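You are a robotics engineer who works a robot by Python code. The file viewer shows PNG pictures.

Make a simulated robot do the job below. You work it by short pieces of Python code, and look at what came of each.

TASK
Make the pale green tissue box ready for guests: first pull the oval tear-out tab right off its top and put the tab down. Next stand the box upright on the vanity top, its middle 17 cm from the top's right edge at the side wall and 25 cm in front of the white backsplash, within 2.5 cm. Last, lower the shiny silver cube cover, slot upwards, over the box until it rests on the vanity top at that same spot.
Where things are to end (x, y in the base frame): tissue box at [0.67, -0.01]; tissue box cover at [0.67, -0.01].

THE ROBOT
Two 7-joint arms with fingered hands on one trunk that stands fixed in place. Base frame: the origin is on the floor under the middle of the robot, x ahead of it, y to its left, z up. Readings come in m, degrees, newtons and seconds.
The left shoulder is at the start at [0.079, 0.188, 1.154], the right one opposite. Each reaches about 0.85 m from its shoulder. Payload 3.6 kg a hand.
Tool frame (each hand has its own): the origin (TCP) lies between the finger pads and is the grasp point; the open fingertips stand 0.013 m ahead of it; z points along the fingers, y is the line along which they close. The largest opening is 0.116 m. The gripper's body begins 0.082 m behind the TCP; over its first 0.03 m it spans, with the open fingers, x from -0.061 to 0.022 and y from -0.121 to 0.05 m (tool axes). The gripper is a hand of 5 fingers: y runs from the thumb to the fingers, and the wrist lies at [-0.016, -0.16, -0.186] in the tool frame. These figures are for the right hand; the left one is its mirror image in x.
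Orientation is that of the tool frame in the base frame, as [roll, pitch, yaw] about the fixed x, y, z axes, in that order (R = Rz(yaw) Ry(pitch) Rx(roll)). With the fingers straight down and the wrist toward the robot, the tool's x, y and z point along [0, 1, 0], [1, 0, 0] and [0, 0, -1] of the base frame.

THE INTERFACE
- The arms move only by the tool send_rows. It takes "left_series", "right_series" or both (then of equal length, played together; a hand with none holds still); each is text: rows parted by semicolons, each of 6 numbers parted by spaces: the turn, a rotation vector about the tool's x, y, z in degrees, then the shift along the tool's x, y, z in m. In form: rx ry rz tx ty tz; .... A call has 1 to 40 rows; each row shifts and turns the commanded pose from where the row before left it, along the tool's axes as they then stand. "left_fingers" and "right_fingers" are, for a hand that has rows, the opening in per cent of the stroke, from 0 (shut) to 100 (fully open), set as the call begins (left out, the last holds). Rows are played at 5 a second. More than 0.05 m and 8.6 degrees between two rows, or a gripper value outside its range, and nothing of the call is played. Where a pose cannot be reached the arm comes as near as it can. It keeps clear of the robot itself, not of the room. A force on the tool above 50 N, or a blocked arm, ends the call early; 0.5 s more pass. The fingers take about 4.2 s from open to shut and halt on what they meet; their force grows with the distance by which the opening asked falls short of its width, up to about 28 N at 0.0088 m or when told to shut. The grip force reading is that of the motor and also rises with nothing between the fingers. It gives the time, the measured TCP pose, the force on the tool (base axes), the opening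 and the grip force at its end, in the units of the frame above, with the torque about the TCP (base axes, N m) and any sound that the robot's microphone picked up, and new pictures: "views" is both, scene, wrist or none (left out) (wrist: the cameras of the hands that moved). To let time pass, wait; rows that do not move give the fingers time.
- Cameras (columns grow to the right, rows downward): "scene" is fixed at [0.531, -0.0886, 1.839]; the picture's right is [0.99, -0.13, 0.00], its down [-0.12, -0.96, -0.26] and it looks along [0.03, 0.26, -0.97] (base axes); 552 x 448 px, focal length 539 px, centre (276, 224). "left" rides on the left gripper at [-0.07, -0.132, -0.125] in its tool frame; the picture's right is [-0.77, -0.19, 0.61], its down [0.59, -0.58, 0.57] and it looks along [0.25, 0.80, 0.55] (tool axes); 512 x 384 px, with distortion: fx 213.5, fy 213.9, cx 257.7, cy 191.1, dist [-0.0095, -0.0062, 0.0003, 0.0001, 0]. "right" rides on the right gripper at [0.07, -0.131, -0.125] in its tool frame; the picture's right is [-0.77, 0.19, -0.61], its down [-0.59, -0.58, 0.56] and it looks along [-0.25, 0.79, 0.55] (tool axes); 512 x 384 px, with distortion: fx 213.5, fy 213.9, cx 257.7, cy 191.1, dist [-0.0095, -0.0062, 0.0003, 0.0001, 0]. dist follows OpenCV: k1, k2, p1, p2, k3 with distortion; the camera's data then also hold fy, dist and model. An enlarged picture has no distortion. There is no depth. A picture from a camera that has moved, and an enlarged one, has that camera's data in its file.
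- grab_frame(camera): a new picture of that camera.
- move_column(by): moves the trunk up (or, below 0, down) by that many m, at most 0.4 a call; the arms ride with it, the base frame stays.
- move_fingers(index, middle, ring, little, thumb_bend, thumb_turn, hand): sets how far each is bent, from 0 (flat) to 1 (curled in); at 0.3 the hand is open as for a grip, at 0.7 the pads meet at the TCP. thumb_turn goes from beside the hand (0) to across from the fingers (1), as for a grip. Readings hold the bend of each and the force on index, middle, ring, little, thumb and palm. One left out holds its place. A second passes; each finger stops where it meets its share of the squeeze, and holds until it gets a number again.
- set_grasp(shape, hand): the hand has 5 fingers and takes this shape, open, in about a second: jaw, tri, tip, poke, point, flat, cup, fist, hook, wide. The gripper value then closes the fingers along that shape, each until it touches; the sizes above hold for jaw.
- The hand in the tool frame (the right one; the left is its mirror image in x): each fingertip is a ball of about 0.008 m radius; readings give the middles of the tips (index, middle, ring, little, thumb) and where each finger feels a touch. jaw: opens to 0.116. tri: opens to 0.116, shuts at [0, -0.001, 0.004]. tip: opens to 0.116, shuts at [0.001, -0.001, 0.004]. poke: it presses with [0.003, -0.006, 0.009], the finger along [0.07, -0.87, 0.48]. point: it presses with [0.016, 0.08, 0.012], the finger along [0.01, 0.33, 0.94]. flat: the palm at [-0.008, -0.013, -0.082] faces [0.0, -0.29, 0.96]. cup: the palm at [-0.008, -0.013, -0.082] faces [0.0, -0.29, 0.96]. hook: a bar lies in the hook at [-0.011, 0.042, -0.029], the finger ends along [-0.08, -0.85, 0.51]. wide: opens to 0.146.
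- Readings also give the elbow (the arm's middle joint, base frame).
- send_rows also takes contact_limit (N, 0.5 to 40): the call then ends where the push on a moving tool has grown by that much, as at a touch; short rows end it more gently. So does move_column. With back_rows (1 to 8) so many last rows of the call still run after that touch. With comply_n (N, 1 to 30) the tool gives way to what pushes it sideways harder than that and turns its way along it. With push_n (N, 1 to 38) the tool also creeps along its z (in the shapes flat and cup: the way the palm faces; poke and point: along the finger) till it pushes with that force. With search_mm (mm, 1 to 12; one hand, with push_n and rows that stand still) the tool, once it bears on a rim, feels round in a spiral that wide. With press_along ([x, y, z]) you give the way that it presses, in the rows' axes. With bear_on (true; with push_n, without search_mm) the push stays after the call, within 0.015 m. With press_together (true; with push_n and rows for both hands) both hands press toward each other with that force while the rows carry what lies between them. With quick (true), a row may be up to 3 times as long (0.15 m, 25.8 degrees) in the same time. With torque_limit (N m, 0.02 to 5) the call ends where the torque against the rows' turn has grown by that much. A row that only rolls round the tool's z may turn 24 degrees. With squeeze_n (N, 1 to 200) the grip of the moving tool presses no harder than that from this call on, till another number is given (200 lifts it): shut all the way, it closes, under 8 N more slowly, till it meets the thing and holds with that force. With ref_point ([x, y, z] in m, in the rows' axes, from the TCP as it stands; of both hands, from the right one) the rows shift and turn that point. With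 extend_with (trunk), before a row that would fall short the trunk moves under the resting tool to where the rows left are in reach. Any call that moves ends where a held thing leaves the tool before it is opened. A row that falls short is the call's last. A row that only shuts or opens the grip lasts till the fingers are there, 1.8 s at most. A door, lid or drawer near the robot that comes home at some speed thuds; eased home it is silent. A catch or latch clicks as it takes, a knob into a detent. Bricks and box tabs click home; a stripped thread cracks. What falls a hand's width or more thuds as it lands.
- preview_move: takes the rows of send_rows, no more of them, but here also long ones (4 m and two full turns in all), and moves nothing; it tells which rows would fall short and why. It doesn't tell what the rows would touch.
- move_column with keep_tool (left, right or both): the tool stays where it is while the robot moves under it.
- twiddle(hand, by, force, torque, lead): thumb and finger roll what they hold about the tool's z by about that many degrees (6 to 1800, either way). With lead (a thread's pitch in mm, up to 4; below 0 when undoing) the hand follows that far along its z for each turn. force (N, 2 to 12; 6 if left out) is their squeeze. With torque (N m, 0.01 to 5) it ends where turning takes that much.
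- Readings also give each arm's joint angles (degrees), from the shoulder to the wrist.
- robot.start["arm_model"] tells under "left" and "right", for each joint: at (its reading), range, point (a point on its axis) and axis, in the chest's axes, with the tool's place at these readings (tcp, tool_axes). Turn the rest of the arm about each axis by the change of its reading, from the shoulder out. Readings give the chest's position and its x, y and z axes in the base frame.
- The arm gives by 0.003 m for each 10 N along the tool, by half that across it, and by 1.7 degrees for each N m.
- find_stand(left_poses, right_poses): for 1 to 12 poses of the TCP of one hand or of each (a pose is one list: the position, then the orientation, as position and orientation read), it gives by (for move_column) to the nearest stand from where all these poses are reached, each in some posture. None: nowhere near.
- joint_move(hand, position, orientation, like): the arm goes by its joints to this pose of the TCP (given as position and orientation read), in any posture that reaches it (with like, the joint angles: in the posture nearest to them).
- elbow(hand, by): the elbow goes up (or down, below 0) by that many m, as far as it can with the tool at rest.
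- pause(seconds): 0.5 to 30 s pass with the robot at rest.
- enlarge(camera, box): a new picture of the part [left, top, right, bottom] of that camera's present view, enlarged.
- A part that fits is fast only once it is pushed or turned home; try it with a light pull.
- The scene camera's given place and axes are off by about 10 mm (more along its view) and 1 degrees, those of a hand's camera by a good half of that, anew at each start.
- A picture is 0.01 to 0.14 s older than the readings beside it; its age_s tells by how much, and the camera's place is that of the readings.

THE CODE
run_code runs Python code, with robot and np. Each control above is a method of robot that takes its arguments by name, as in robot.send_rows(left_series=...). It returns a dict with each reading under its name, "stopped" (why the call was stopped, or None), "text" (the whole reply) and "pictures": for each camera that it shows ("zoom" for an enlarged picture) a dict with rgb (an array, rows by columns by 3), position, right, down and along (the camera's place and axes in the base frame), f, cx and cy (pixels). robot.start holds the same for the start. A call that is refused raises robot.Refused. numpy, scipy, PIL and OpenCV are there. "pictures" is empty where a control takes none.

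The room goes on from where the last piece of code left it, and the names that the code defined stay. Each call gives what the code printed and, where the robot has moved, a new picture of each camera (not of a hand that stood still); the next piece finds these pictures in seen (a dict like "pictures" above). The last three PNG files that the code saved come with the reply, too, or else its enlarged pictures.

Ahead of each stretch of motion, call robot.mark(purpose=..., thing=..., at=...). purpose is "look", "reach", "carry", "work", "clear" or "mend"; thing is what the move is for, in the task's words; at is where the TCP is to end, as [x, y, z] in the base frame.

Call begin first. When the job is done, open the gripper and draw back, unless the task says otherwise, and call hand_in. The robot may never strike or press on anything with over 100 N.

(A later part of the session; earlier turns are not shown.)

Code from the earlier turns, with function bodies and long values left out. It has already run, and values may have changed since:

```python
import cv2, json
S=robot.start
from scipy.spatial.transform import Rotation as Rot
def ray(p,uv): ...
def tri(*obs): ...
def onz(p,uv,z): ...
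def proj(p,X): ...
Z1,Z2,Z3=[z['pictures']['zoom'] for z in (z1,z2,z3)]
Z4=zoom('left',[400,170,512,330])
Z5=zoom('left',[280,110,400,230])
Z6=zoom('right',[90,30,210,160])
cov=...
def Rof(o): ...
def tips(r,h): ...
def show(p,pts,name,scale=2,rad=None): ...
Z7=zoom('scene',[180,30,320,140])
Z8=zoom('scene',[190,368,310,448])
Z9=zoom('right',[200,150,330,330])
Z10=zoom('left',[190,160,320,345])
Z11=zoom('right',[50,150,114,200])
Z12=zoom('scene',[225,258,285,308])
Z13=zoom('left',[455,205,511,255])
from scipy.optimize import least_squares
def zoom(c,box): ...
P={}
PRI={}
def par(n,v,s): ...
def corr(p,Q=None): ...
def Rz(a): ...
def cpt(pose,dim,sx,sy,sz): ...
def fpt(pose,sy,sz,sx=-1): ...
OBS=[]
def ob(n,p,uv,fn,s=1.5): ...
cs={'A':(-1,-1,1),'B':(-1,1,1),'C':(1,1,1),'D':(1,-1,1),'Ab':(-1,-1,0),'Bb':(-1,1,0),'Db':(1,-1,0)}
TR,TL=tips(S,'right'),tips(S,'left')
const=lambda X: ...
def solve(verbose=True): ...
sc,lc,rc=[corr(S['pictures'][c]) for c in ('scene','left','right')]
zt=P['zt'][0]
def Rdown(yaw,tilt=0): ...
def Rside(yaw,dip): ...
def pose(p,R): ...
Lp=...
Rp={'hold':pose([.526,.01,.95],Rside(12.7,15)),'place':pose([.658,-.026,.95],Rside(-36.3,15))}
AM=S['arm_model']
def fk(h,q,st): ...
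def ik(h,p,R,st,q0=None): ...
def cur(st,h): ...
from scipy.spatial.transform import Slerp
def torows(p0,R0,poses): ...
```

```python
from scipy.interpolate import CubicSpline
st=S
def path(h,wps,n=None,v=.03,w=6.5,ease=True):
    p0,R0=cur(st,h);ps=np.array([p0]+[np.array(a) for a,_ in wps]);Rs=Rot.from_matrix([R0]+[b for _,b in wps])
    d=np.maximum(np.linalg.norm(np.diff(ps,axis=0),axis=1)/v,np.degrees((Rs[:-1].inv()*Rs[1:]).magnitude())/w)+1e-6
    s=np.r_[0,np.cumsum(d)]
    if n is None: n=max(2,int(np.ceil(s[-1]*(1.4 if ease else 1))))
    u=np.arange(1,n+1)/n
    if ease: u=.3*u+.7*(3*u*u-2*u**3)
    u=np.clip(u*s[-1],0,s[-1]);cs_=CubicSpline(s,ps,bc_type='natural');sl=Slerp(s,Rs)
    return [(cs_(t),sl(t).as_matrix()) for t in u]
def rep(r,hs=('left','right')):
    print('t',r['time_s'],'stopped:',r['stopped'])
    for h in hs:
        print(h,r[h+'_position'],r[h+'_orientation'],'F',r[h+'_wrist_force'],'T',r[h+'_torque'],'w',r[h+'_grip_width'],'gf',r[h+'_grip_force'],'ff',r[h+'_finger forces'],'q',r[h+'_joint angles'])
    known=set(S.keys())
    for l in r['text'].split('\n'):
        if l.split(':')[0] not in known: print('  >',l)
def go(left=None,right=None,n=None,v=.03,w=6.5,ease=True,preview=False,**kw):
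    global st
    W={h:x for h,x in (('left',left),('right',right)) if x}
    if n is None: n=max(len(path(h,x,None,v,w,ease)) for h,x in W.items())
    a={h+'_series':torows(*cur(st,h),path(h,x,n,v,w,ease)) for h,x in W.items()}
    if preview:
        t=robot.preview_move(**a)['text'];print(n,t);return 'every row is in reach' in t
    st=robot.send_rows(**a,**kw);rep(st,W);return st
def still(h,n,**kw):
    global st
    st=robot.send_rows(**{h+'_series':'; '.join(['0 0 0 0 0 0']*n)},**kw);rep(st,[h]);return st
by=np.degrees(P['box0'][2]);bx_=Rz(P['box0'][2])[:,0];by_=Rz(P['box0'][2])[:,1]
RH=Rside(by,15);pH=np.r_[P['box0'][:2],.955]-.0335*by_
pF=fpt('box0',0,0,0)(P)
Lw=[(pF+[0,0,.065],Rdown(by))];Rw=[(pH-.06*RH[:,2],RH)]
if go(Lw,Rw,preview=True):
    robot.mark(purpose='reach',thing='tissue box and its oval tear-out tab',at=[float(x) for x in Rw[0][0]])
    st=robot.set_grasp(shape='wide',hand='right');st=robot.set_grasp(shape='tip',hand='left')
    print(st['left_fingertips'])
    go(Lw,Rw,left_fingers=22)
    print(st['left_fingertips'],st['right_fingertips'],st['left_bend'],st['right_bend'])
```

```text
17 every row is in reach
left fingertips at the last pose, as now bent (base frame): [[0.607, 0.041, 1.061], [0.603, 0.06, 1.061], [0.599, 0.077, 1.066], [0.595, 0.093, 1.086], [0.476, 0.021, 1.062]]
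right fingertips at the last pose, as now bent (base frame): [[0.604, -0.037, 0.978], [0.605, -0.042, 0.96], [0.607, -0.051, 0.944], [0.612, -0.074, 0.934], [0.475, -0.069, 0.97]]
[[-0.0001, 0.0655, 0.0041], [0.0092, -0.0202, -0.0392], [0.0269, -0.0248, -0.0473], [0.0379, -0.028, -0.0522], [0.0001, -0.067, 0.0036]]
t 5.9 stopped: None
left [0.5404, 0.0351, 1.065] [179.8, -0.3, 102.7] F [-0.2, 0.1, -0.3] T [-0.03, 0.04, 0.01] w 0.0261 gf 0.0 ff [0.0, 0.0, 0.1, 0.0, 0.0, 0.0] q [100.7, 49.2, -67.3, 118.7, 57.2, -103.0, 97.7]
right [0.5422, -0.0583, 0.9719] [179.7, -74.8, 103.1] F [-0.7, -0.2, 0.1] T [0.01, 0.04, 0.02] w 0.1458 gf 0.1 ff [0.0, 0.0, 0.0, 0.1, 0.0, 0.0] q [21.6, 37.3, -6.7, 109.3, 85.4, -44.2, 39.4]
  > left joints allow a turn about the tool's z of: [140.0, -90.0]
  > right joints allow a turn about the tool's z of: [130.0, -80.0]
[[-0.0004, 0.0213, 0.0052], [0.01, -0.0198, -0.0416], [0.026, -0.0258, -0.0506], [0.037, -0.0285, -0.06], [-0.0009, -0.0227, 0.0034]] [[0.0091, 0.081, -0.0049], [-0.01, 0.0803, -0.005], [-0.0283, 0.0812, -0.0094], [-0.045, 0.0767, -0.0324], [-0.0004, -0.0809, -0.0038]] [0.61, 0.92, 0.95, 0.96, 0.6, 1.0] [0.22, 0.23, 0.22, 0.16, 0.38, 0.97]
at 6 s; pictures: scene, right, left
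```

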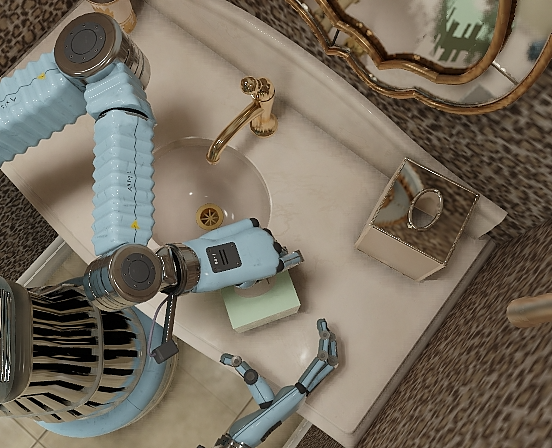

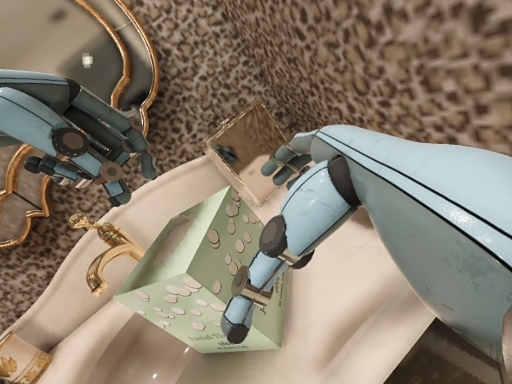

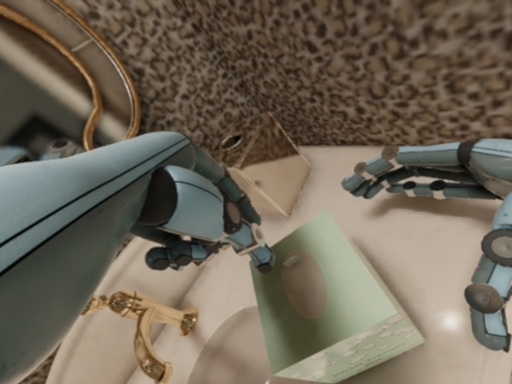

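```python
S1=st
def corners(pose_,dim): return [cpt(pose_,dim,a,b,c)(P) for a in(-1,1) for b in (-1,1) for c in (0,1)]
flp=lambda ps:[fpt(ps,a,b)(P) for a in (-1,1) for b in (0,1)]
Y1=zoom('right',[90,150,300,360]);Y2=zoom('left',[230,200,440,384]);Y3=zoom('right',[95,150,215,260])
pts=corners('box0','bd')+corners('cov0','cd')+flp('box0')+list(tips(st,'left')[[0,4]])+list(tips(st,'right'))
show(corr(Y1),pts,'a.png');show(corr(Y2),pts,'b.png');show(corr(Y3),pts,'c.png')
```

```text
at 6 s; pictures: a.png, b.png, c.png
```

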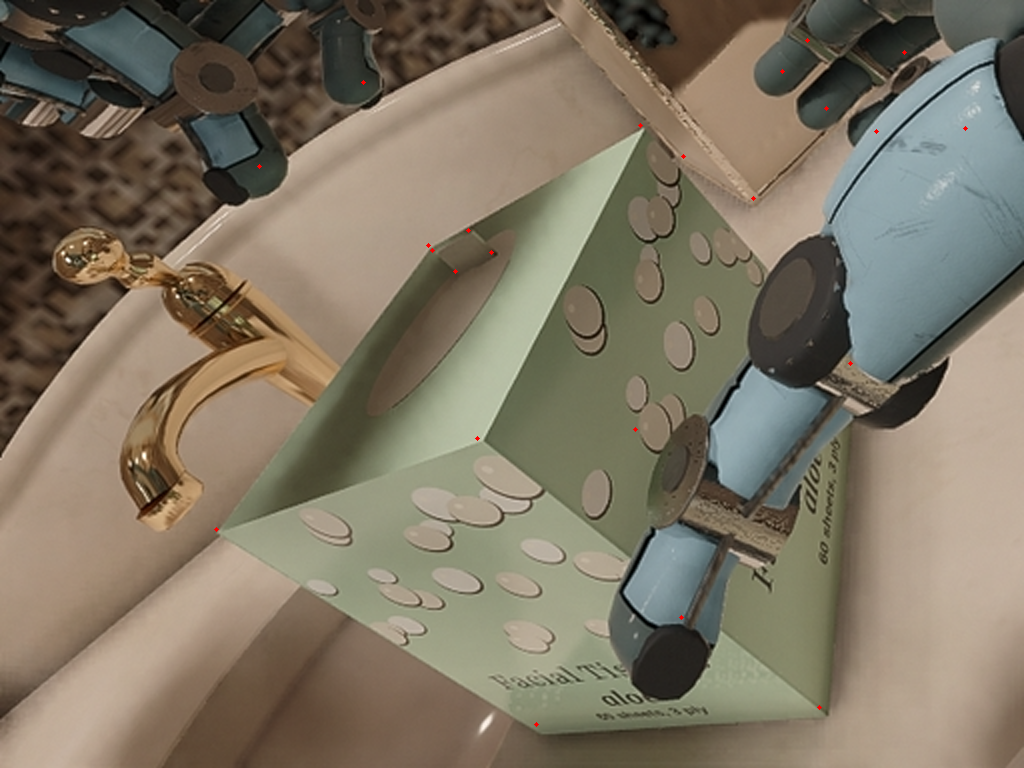

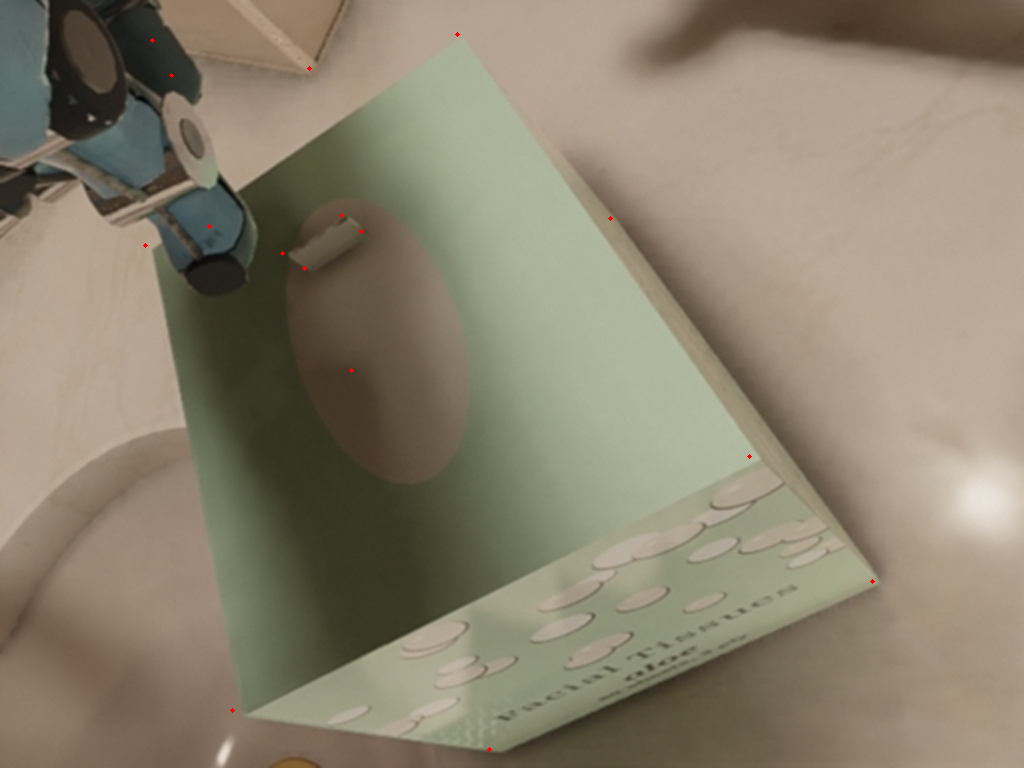

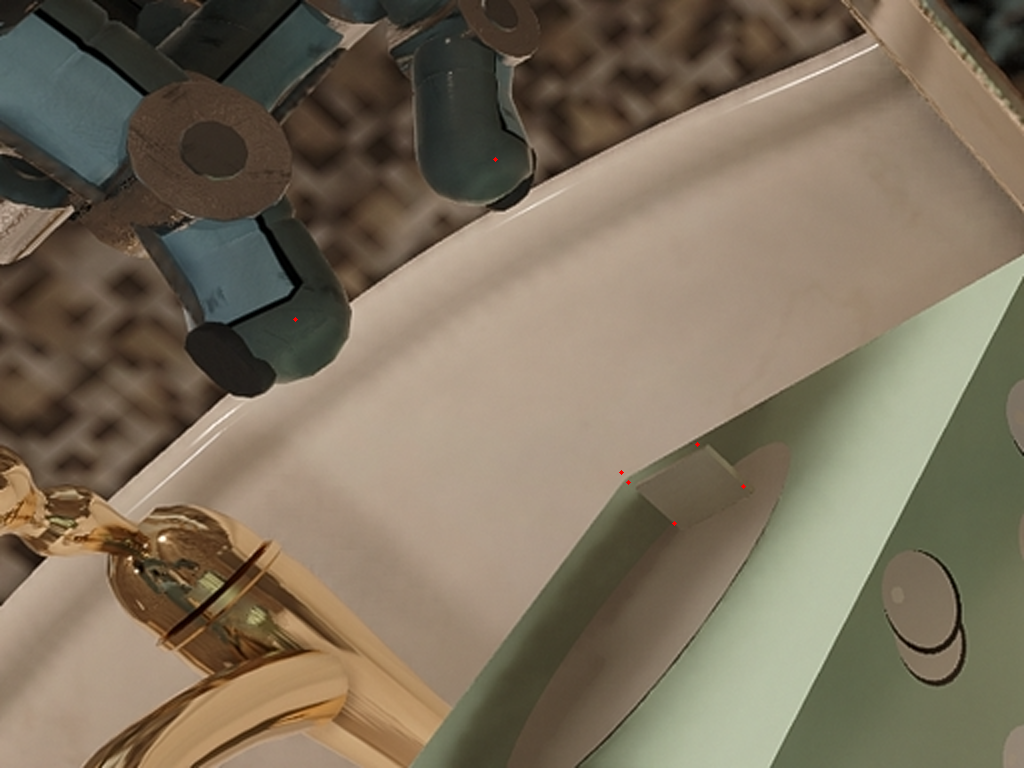

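```python
h2=lambda a:(a[0]/2-.25,a[1]/2-.25)
for p,uv,s in [(Y1,(219,533),(-1,1,1)),(Y1,(485,440),(-1,-1,1)),(Y1,(646,127),(1,-1,1)),(Y1,(826,716),(-1,-1,0)),(Y1,(540,733),(-1,1,0)),
 (Y2,(463,37),(1,-1,1)),(Y2,(762,459),(-1,-1,1)),(Y2,(244,714),(-1,1,1)),(Y2,(153,248),(1,1,1)),(Y2,(879,584),(-1,-1,0)),(Y2,(498,752),(-1,1,0)),(Y3,(628,476),(1,1,1))]:
    ob('box1'+str(s),p,h2(uv),cpt('box0','bd',*s))
for p,uv,s in [(Y3,(636,488),(1,1)),(Y3,(681,530),(1,0)),(Y3,(705,448),(-1,1)),(Y3,(751,492),(-1,0)),(Y2,(289,255),(1,1)),(Y2,(311,271),(1,0)),(Y2,(348,217),(-1,1)),(Y2,(368,234),(-1,0))]:
    ob('flap1',p,h2(uv),fpt('box0',*s),2)
T1=tips(st,'left');ob('x',Y3,h2((480,160)),const(T1[0]),6);ob('x',Y3,h2((290,322)),const(T1[4]),6)
solve();print(fpt('box0',0,0,0)(P),fpt('box0',0,1,0)(P))
Y4=zoom('right',[190,90,310,215]);Y5=zoom('left',[205,100,325,225])
pts=corners('cov0','cd')
show(corr(Y4),pts,'a.png');show(corr(Y5),pts,'b.png')
Y6=zoom('scene',[200,280,360,400]);show(corr(Y6),list(tips(st,'right')),'c.png',rad=.008)
```

```text
scene [-0.0081 -0.0015 -0.0126  0.0087  0.0043 -0.0108] +- [0.0039 0.004  0.0028 0.0034 0.0033 0.0029]
left [ 0.0003  0.0133  0.0014 -0.0009 -0.0011  0.0113] +- [0.0029 0.0029 0.0017 0.0009 0.0009 0.0011]
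right [-0.004   0.0001  0.0022  0.0012  0.0062  0.0033] +- [0.0028 0.0026 0.0024 0.0009 0.0009 0.0012]
zt [0.8731] +- [0.0012]
bd [0.1113 0.1112 0.1243] +- [0.0005 0.0005 0.001 ]
box0 [0.5222 0.0303 0.2255] +- [0.0008 0.0005 0.0028]
cd [0.1268 0.1274 0.1641] +- [0.001  0.001  0.0013]
cov0 [ 0.7994  0.109  -0.6322] +- [0.0013 0.0008 0.0052]
flap [0.0202 0.0089 0.0101 0.0012] +- [0.0002 0.0001 0.0003 0.0003]
[0.5419 0.0348 0.9986] [0.5419 0.0348 1.0087]
at 6 s; pictures: a.png, b.png, c.png
```

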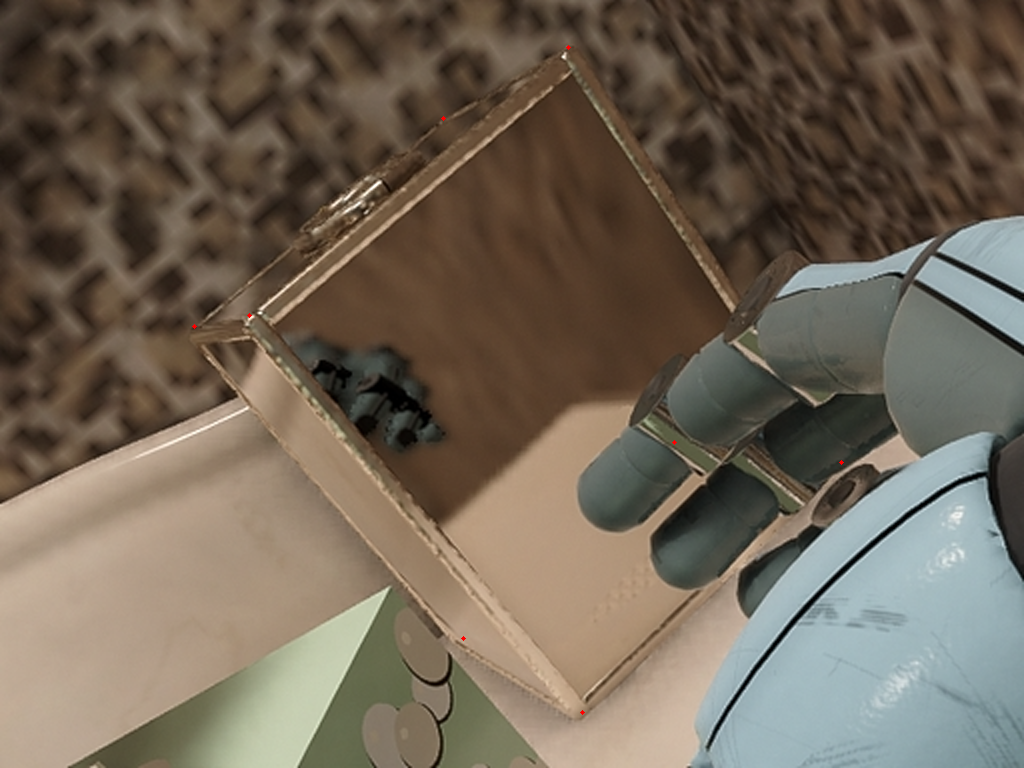

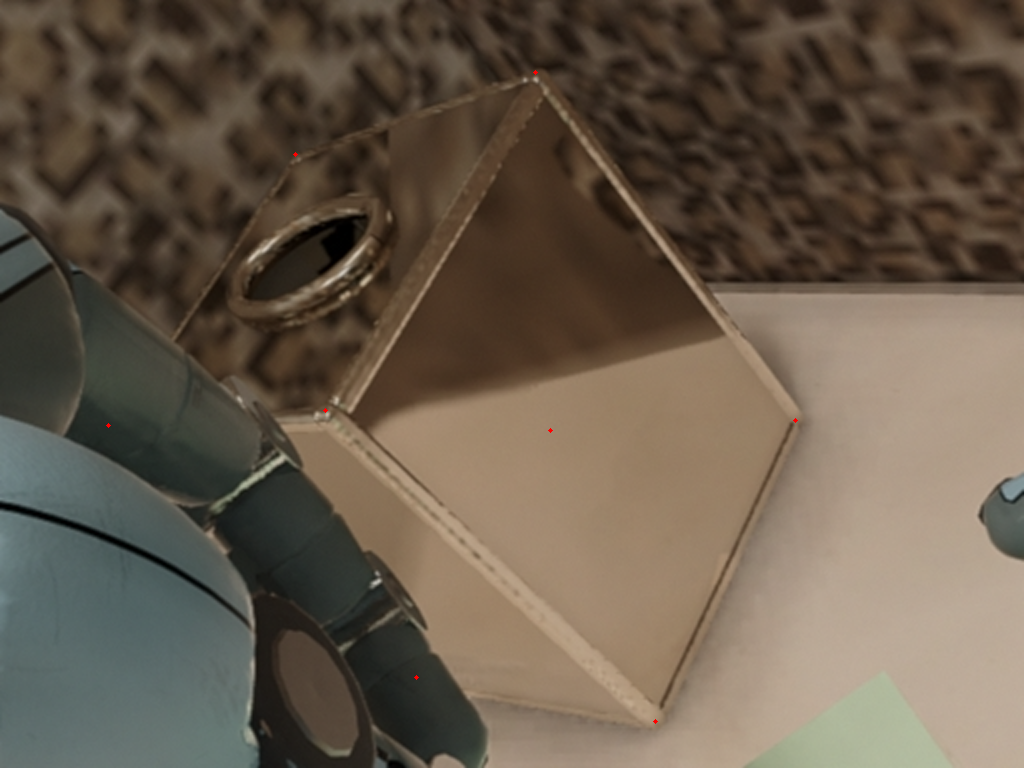

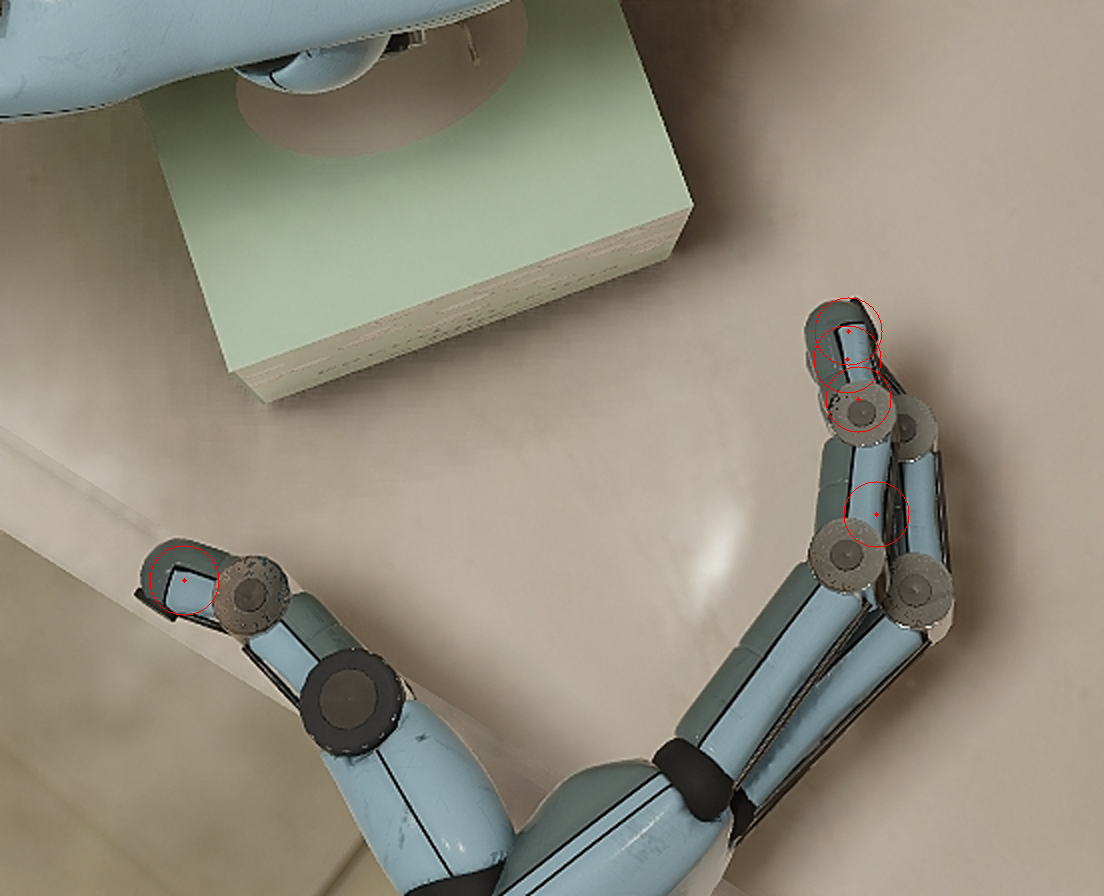

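```python
def intool(X,s,h): p,R=cur(s,h);return R.T@(X-p)
for n,a,b in [('IP',(126,717),(578,574)),('MCP',(193,655),(441,371))]:
    X,e=tri((corr(Z7),h2(a)),(corr(Z10),h2(b)));print('jaw',n,intool(X,S,'left'),e)
def onplane(p,uv,p0,nrm):
    o,d=ray(p,uv);return o+d*((p0-o)@nrm)/(d@nrm)
pr,Rr=cur(st,'right')
for n,uv,x in [('ttip top',(180,538),0),('IP',(251,595),.009),('pp1',(300,593),0),('pp2',(360,648),0),('MCP',(351,700),.011),('b1',(440,710),0),('b2',(513,832),0),('palm',(600,762),0),('ip1',(678,735),.009),('ip2',(805,565),.009),('PIP',(846,554),.017),('DIP',(861,411),.017),('pad',(805,340),.009),('tip',(835,301),.009)]:
    print('wide',n,intool(onplane(corr(Y6),h2(uv),pr+Rr[:,0]*x,Rr[:,0]),st,'right'))
pl,Rl=cur(st,'left')
for n,uv in [('t nail',(255,397)),('t pad1',(315,375)),('t pad2',(348,340)),('t pad3',(347,295)),('i nail',(505,211)),('i pad1',(460,205)),('i pad2',(425,180)),('i pad3',(413,130))]:
    print('tip',n,intool(onplane(corr(Y3),h2(uv),pl,Rl[:,0]),st,'left'))
Y7=zoom('scene',[368,150,490,270])
show(corr(Y7),corners('cov0','cd'),'a.png')
```

```text
jaw IP [-0.01   -0.0655 -0.0175] [0.0006 0.0006]
jaw MCP [-0.0158 -0.0515 -0.0485] [0.001 0.001]
wide ttip top [ 0.     -0.0793  0.006 ]
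wide IP [ 0.009 -0.067 -0.015]
wide pp1 [ 0.     -0.0569 -0.0157]
wide pp2 [ 0.     -0.0477 -0.0323]
wide MCP [ 0.011  -0.0526 -0.0456]
wide b1 [ 0.     -0.035  -0.0516]
wide b2 [ 0.     -0.0281 -0.0822]
wide palm [ 0.     -0.0051 -0.0746]
wide ip1 [ 0.009   0.0128 -0.077 ]
wide ip2 [ 0.009   0.0522 -0.0516]
wide PIP [ 0.017   0.061  -0.0545]
wide DIP [ 0.017   0.0759 -0.0254]
wide pad [ 0.009   0.0708 -0.003 ]
wide tip [0.009  0.0806 0.0033]
tip t nail [-0.     -0.0338  0.0078]
tip t pad1 [-0.     -0.0261  0.0107]
tip t pad2 [-0.     -0.019   0.0103]
tip t pad3 [-0.     -0.0139  0.006 ]
tip i nail [-0.      0.0155  0.0121]
tip i pad1 [-0.      0.0105  0.0072]
tip i pad2 [-0.      0.0094  0.0014]
tip i pad3 [-0.      0.0146 -0.005 ]
at 6 s; pictures: a.png
```

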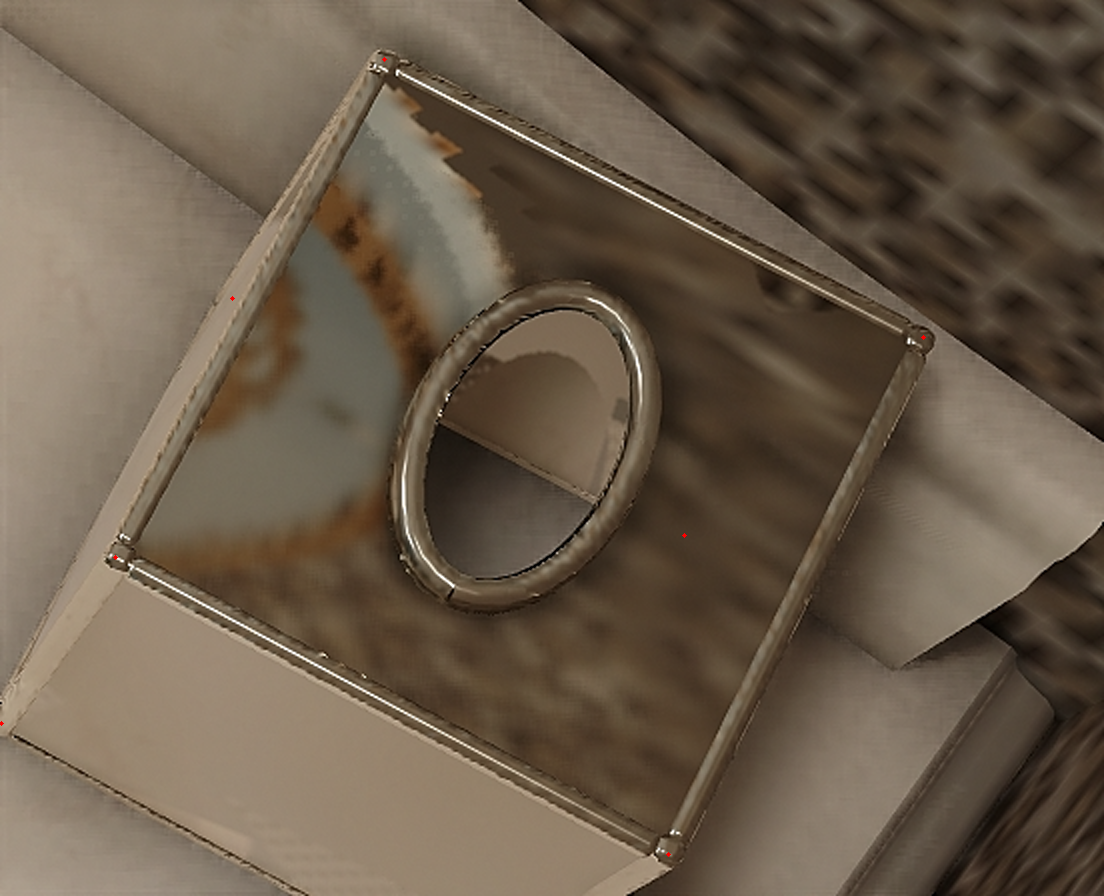

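```python
by=np.degrees(P['box0'][2]);bx_=Rz(P['box0'][2])[:,0];by_=Rz(P['box0'][2])[:,1]
RH=Rside(by,8);pH=np.r_[P['box0'][:2],.957]-.0376*by_-.005*bx_
robot.mark(purpose='reach',thing='tissue box',at=[float(x) for x in pH])
if go(right=[(pH,RH)],n=6,preview=True):
    go(right=[(pH,RH)],n=6)
    if max(st['right_finger forces'])<1:
        still('right',5,right_fingers=60,squeeze_n=15)
        print(st['right_fingertips'],st['right_bend'])
Y6=zoom('scene',[190,255,350,375]);show(corr(Y6),list(tips(st,'right'))+corners('box0','bd'),'c.png')
```

```text
6 every row is in reach
right fingertips at the last pose, as now bent (base frame): [[0.604, 0.006, 0.966], [0.605, 0.004, 0.947], [0.607, -0.002, 0.93], [0.609, -0.028, 0.916], [0.447, -0.029, 0.957]]
t 7.6 stopped: None
right [0.5239, -0.0088, 0.9554] [179.8, -81.8, 102.8] F [0.1, -1.0, 0.3] T [0.0, 0.01, -0.01] w 0.1458 gf 0.0 ff [0.1, 0.1, 0.0, 0.0, 0.0, 0.1] q [18.6, 29.9, -11.5, 110.9, 81.2, -38.6, 41.0]
  > right joints allow a turn about the tool's z of: [130.0, 0.0]
t 9.5 stopped: None
right [0.5261, -0.0073, 0.9551] [179.1, -81.8, 103.4] F [0.2, 0.2, 1.3] T [-0.05, 0.01, -0.01] w 0.1039 gf 14.8 ff [8.0, 5.9, 0.8, 0.0, 14.3, 0.0] q [18.7, 29.9, -11.4, 110.8, 81.3, -38.6, 40.9]
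  > left_mean force: [-0.04, 0.22, 0.0]
  > right_mean force: [0.36, -0.01, 0.19]
  > right_touch: [[0.0094, 0.0565, 0.0043], [-0.0106, 0.0558, 0.0034], [-0.028, 0.0576, -0.0008], -, [0.0003, -0.053, 0.0042]]
  > right joints allow a turn about the tool's z of: [130.0, 0.0]
[[0.0081, 0.0622, 0.0051], [-0.0105, 0.0615, 0.005], [-0.028, 0.0633, 0.0001], [-0.0433, 0.0596, -0.0165], [-0.0003, -0.0604, 0.0041]] [0.33, 0.33, 0.32, 0.37, 0.33, 0.98]
at 10 s; pictures: scene, right, c.png
```

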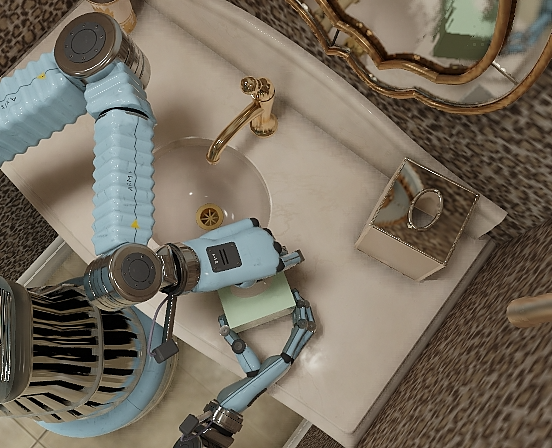

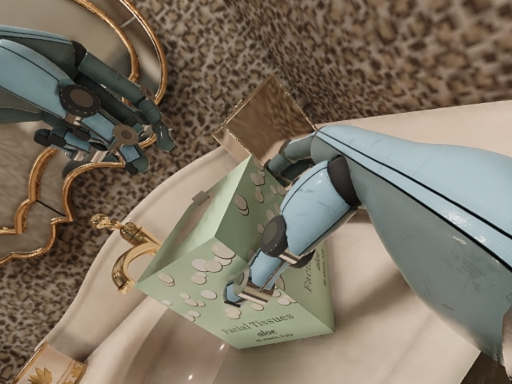

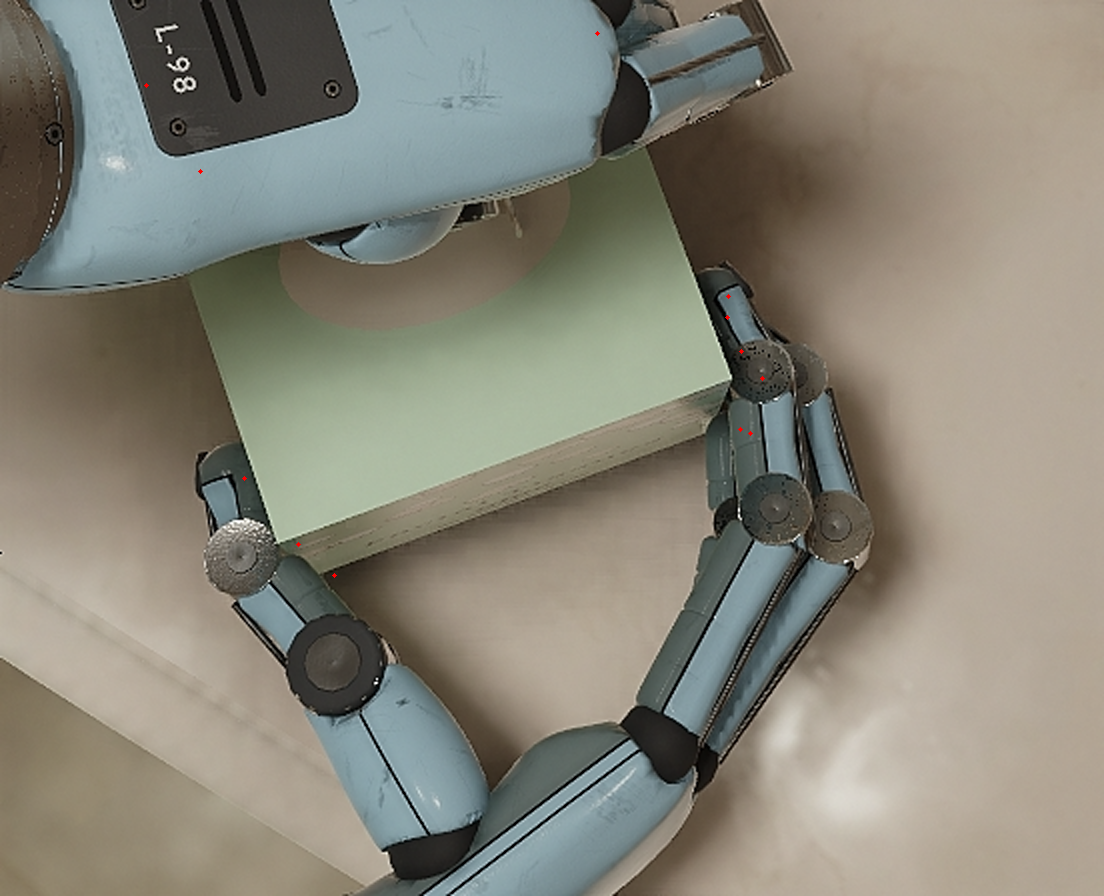

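```python
Y1=zoom('right',[120,140,350,360]);Y2=zoom('left',[230,200,440,384]);
print(Y1['position'],intool(Y1['position'],st,'right'),intool(Y2['position'],st,'left'),intool(S['pictures']['right']['position'],S,'right'),intool(S['pictures']['left']['position'],S,'left'));rep(st)
pts=corners('box0','bd')+flp('box0')+list(tips(st,'left')[[0,4]])+list(tips(st,'right'))
show(corr(Y1),pts,'a.png');show(corr(Y2),pts,'b.png')
g=robot.grab_frame(camera='scene');print(g['text'])
```

```text
[ 0.4228 -0.1481  1.0438] [ 0.0717 -0.1311 -0.1266] [-0.0684 -0.1323 -0.1252] [ 0.0716 -0.1317 -0.1275] [-0.0688 -0.1321 -0.1257]
t 9.5 stopped: None
left [0.5407, 0.0352, 1.065] [179.8, -0.3, 102.7] F [0.2, 0.7, -0.4] T [-0.02, -0.01, 0.0] w 0.0271 gf 0.2 ff [0.1, 0.0, 0.1, 0.0, 0.0, 0.0] q [100.7, 49.2, -67.2, 118.8, 57.2, -103.0, 97.7]
right [0.5261, -0.0073, 0.9551] [179.1, -81.8, 103.4] F [0.2, 0.2, 1.3] T [-0.05, 0.01, -0.01] w 0.1039 gf 14.8 ff [8.0, 5.9, 0.8, 0.0, 14.3, 0.0] q [18.7, 29.9, -11.4, 110.8, 81.3, -38.6, 40.9]
  > left_mean force: [-0.04, 0.22, 0.0]
  > right_mean force: [0.36, -0.01, 0.19]
  > right_touch: [[0.0094, 0.0565, 0.0043], [-0.0106, 0.0558, 0.0034], [-0.028, 0.0576, -0.0008], -, [0.0003, -0.053, 0.0042]]
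  > right joints allow a turn about the tool's z of: [130.0, 0.0]
taken
at 10 s; pictures: a.png, b.png
```

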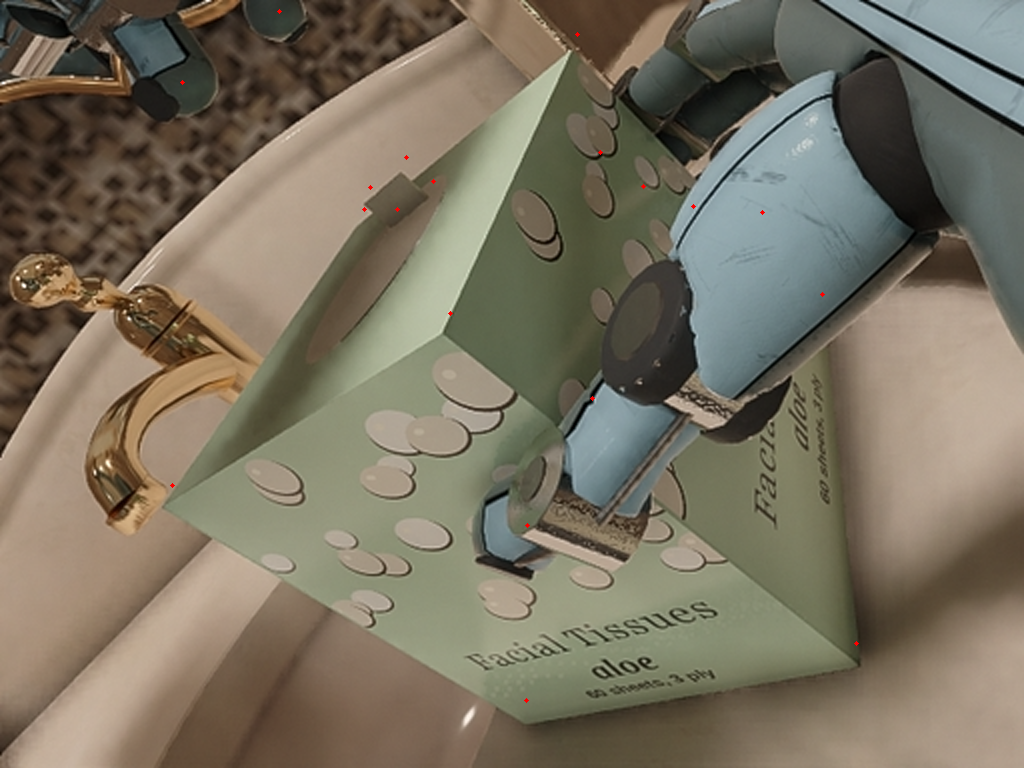

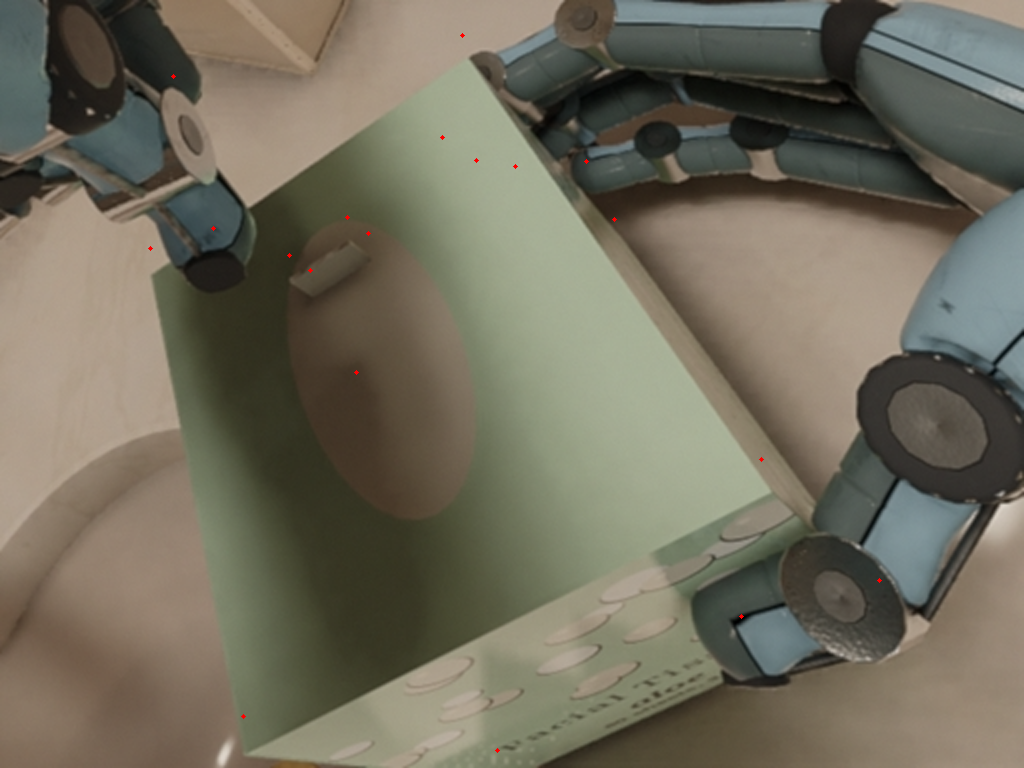

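```python
par('box1',P['box0'],[.05,.05,.3])
for p,uv,s in [(Y1,(165,505),(-1,1,1)),(Y1,(444,334),(-1,-1,1)),(Y1,(572,49),(1,-1,1)),(Y1,(858,663),(-1,-1,0)),(Y1,(527,723),(-1,1,0)),
 (Y2,(468,57),(1,-1,1)),(Y2,(773,493),(-1,-1,1)),(Y2,(247,753),(-1,1,1)),(Y2,(152,276),(1,1,1))]:
    ob('box2'+str(s),p,h2(uv),cpt('box1','bd',*s))
for p,uv,s in [(Y1,(363,204),(1,1)),(Y1,(390,227),(1,0)),(Y1,(400,173),(-1,1)),(Y1,(427,197),(-1,0)),(Y2,(290,281),(1,1)),(Y2,(311,296),(1,0)),(Y2,(350,241),(-1,1)),(Y2,(371,258),(-1,0))]:
    ob('flap2',p,h2(uv),fpt('box1',*s),2)
solve();pF=fpt('box1',0,0,0)(P);print(pF)
by=np.degrees(P['box1'][2]);bx_=Rz(P['box1'][2])[:,0];by_=Rz(P['box1'][2])[:,1]
RP=Rdown(by);pP=pF+.0007*bx_-.0006*by_*(-1)
robot.mark(purpose='reach',thing='oval tear-out tab',at=[float(x) for x in pP+[0,0,.013]])
go(left=[(pP+[0,0,.021],RP)],n=5,left_fingers=14)
print(st['left_fingertips'])
go(left=[(pP+[0,0,.0105],RP)],n=8,ease=False,contact_limit=1.5)
print(st['left_fingertips'])
Y3=zoom('right',[150,150,260,250]);Y4=zoom('left',[215,205,315,295])
```

```text
scene [-0.0084 -0.001  -0.0119  0.0081  0.0041 -0.0103] +- [0.0038 0.004  0.0027 0.0033 0.0033 0.0029]
left [-0.0006  0.0129  0.003  -0.0007 -0.0015  0.011 ] +- [0.0029 0.0029 0.0017 0.0009 0.0009 0.0011]
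right [-0.0037  0.0024  0.0014  0.0005  0.0064  0.0026] +- [0.0025 0.0025 0.0021 0.0008 0.0008 0.0011]
zt [0.8724] +- [0.0012]
bd [0.111  0.1112 0.1249] +- [0.0005 0.0005 0.001 ]
box0 [0.5221 0.0304 0.2244] +- [0.0008 0.0005 0.0027]
cd [0.1267 0.1273 0.1648] +- [0.001  0.001  0.0013]
cov0 [ 0.7991  0.1089 -0.6328] +- [0.0013 0.0008 0.0052]
flap [0.0201 0.0089 0.0101 0.0012] +- [0.0002 0.0001 0.0003 0.0003]
box1 [0.5168 0.0306 0.2351] +- [0.0008 0.0006 0.0044]
res box2(-1, 1, 1) right [-2.8086  1.1435]
res box2(1, 1, 1) left [-1.1381 -3.2371]
[0.5364 0.0353 0.9985]
t 11.0 stopped: None
left [0.5382, 0.0373, 1.0196] [-179.9, 0.2, 103.7] F [0.5, -0.1, 0.0] T [-0.01, -0.02, -0.02] w 0.016 gf 0.2 ff [0.0, 0.0, 0.0, 0.0, 0.1, 0.1] q [95.9, 47.9, -70.2, 121.1, 51.8, -102.5, 102.0]
  > right_touch: [[0.0081, 0.0559, 0.0052], [-0.0098, 0.0565, 0.0042], [-0.0282, 0.0555, 0.0002], -, [-0.0002, -0.0547, 0.0038]]
  > left joints allow a turn about the tool's z of: [150.0, -90.0]
[[0.0003, 0.0164, 0.0041], [0.0084, -0.0199, -0.0416], [0.0248, -0.0268, -0.0508], [0.0359, -0.0288, -0.0598], [0.0003, -0.018, 0.0037]]
t 13.0 stopped: None
left [0.5366, 0.0365, 1.011] [-180.0, 0.3, 103.2] F [-0.3, 0.5, 0.7] T [-0.04, 0.05, -0.01] w 0.0165 gf 0.1 ff [0.2, 0.0, 0.0, 0.1, 1.0, 0.0] q [94.9, 47.7, -70.8, 121.7, 50.6, -102.1, 102.4]
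  > left_touch: [-, -, -, -, [-0.0038, -0.0217, 0.0133]]
  > right_touch: [[0.0084, 0.0556, 0.0048], [-0.0099, 0.0564, 0.0043], [-0.0268, 0.0565, -0.0003], -, [-0.0009, -0.0545, 0.0046]]
  > left joints allow a turn about the tool's z of: [150.0, -90.0]
[[0.0003, 0.0164, 0.0041], [0.0084, -0.0199, -0.0416], [0.0248, -0.0268, -0.0508], [0.0359, -0.0288, -0.0598], [-0.0002, -0.0163, 0.003]]
at 13 s; pictures: scene, left, 073_zoom.png, 074_zoom.png
```

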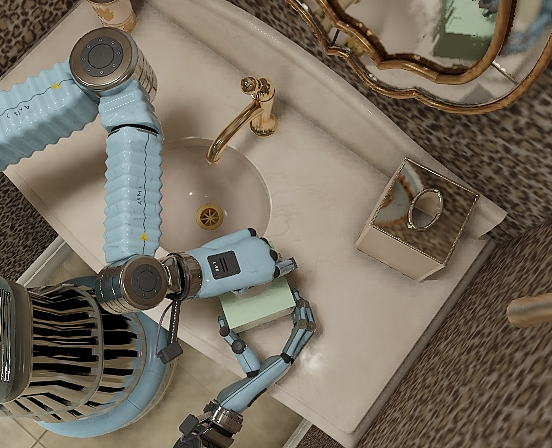

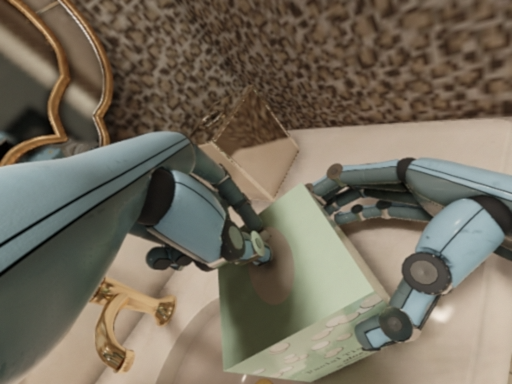

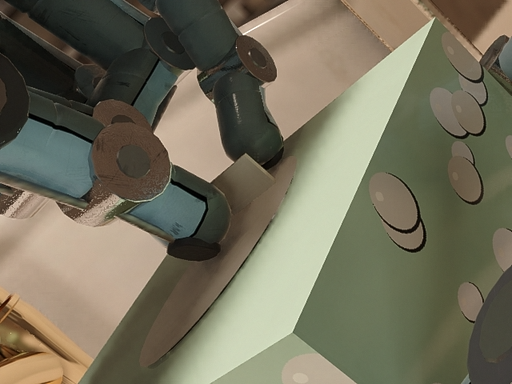

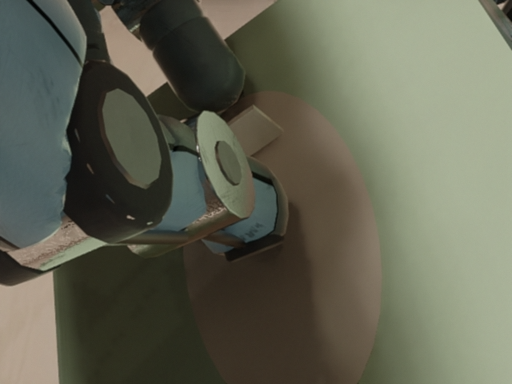

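```python
still('left',4,left_fingers=0)
print(st['left_fingertips'])
Y3=zoom('right',[165,160,245,235]);Y4=zoom('left',[225,205,305,285])
```

```text
t 15.5 stopped: None
left [0.5376, 0.0357, 1.0095] [-180.0, 0.3, 103.2] F [1.4, 0.5, -0.1] T [-0.03, -0.02, 0.01] w 0.0 gf 27.6 ff [22.6, 0.1, 0.0, 0.0, 21.6, 0.1] q [94.9, 47.7, -70.9, 121.7, 50.5, -102.0, 102.4]
  > left_mean force: [0.56, 0.19, 1.34]
  > left_touch: [[-0.0015, -0.0006, 0.003], -, -, -, [-0.0013, -0.0019, 0.0028]]
  > right_mean force: [-0.19, 0.19, 0.57]
  > right_touch: [[0.0082, 0.0548, 0.004], [-0.0102, 0.0557, 0.0034], [-0.0281, 0.0553, -0.001], -, [-0.0002, -0.0539, 0.0031]]
  > left joints allow a turn about the tool's z of: [150.0, -90.0]
[[-0.0024, 0.0046, 0.0033], [0.0101, -0.0159, -0.0432], [0.0258, -0.0283, -0.0621], [0.0381, -0.0276, -0.0705], [-0.0019, -0.0068, 0.0023]]
at 16 s; pictures: scene, left, 077_zoom.png, 078_zoom.png
```

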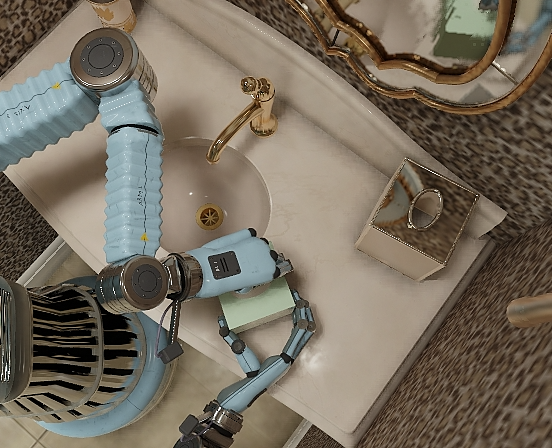

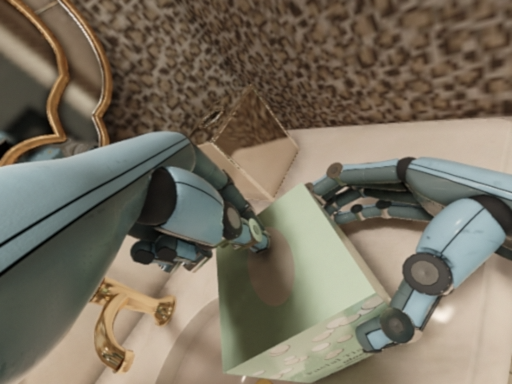

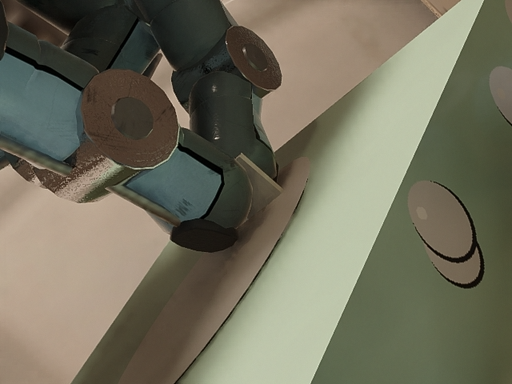

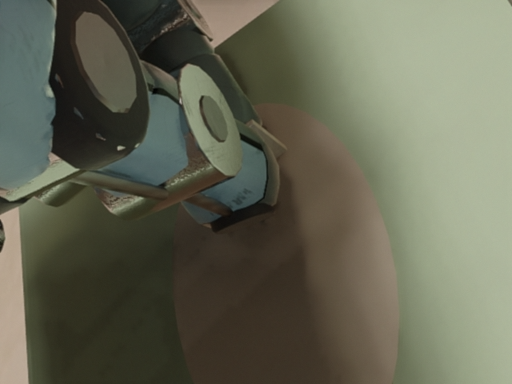

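```python
p0,_=cur(st,'left')
robot.mark(purpose='work',thing='oval tear-out tab',at=[float(x) for x in p0+[0,0,.05]])
st=robot.send_rows(left_series='; '.join(['0 0 0 0 -0.0004 -0.002']*8),contact_limit=16);rep(st)
Y3=zoom('right',[130,140,290,300]);Y4=zoom('left',[215,195,335,315])
```

```text
t 17.6 stopped: None
left [0.5326, 0.0352, 1.0258] [-180.0, 0.3, 103.2] F [0.3, 0.1, 1.0] T [0.02, -0.01, 0.02] w 0.0 gf 16.7 ff [0.0, 0.0, 0.1, 0.0, 0.0, 0.0] q [96.3, 47.9, -69.2, 121.9, 52.7, -103.4, 101.9]
right [0.5258, -0.0071, 0.9552] [179.1, -81.8, 103.4] F [-0.2, -0.4, 1.4] T [0.0, -0.03, 0.0] w 0.105 gf 15.2 ff [6.2, 5.4, 2.1, 0.1, 15.3, 0.0] q [18.7, 29.9, -11.5, 110.8, 81.3, -38.6, 40.9]
  > right_touch: [[0.0083, 0.0549, 0.0039], [-0.0092, 0.0542, 0.0037], [-0.0285, 0.0542, -0.0008], -, [0.0001, -0.0547, 0.0037]]
  > left joints allow a turn about the tool's z of: [150.0, -90.0]
  > heard: pop
at 18 s; pictures: scene, left, 081_zoom.png, 082_zoom.png
```

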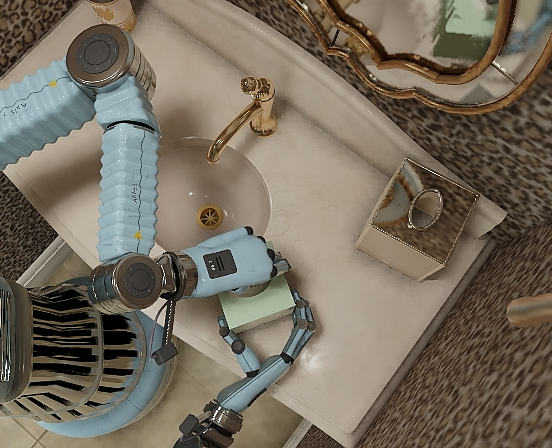

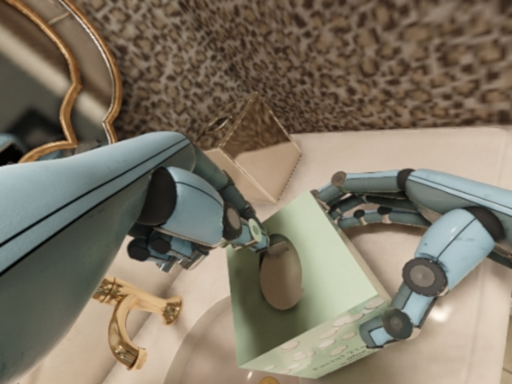

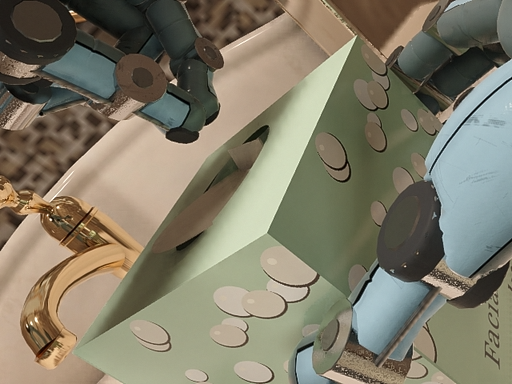

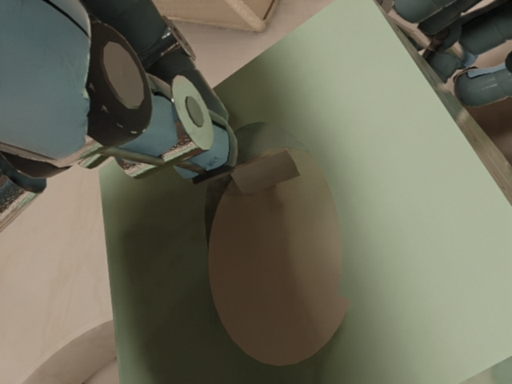

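```python
Y3=zoom('right',[155,175,235,255]);Y4=zoom('left',[240,222,330,318])
def bright(p,name,g=.6,scale=2,pts=()):
    im=(255*(p['rgb']/max(1,np.percentile(p['rgb'],99.5))).clip(0,1)**g).astype(np.uint8);q=dict(corr(p));q['rgb']=im;show(q,pts,name,scale)
bright(Y3,'a.png');bright(Y4,'b.png');Y5=zoom('scene',[215,265,300,335]);bright(Y5,'c.png')
print(st['left_fingertips'])
```

```text
[[-0.0024, 0.0046, 0.0033], [0.0097, -0.0154, -0.0433], [0.0259, -0.0244, -0.065], [0.0378, -0.0267, -0.0718], [-0.0005, -0.0058, 0.0018]]
at 18 s; pictures: a.png, b.png, c.png
```

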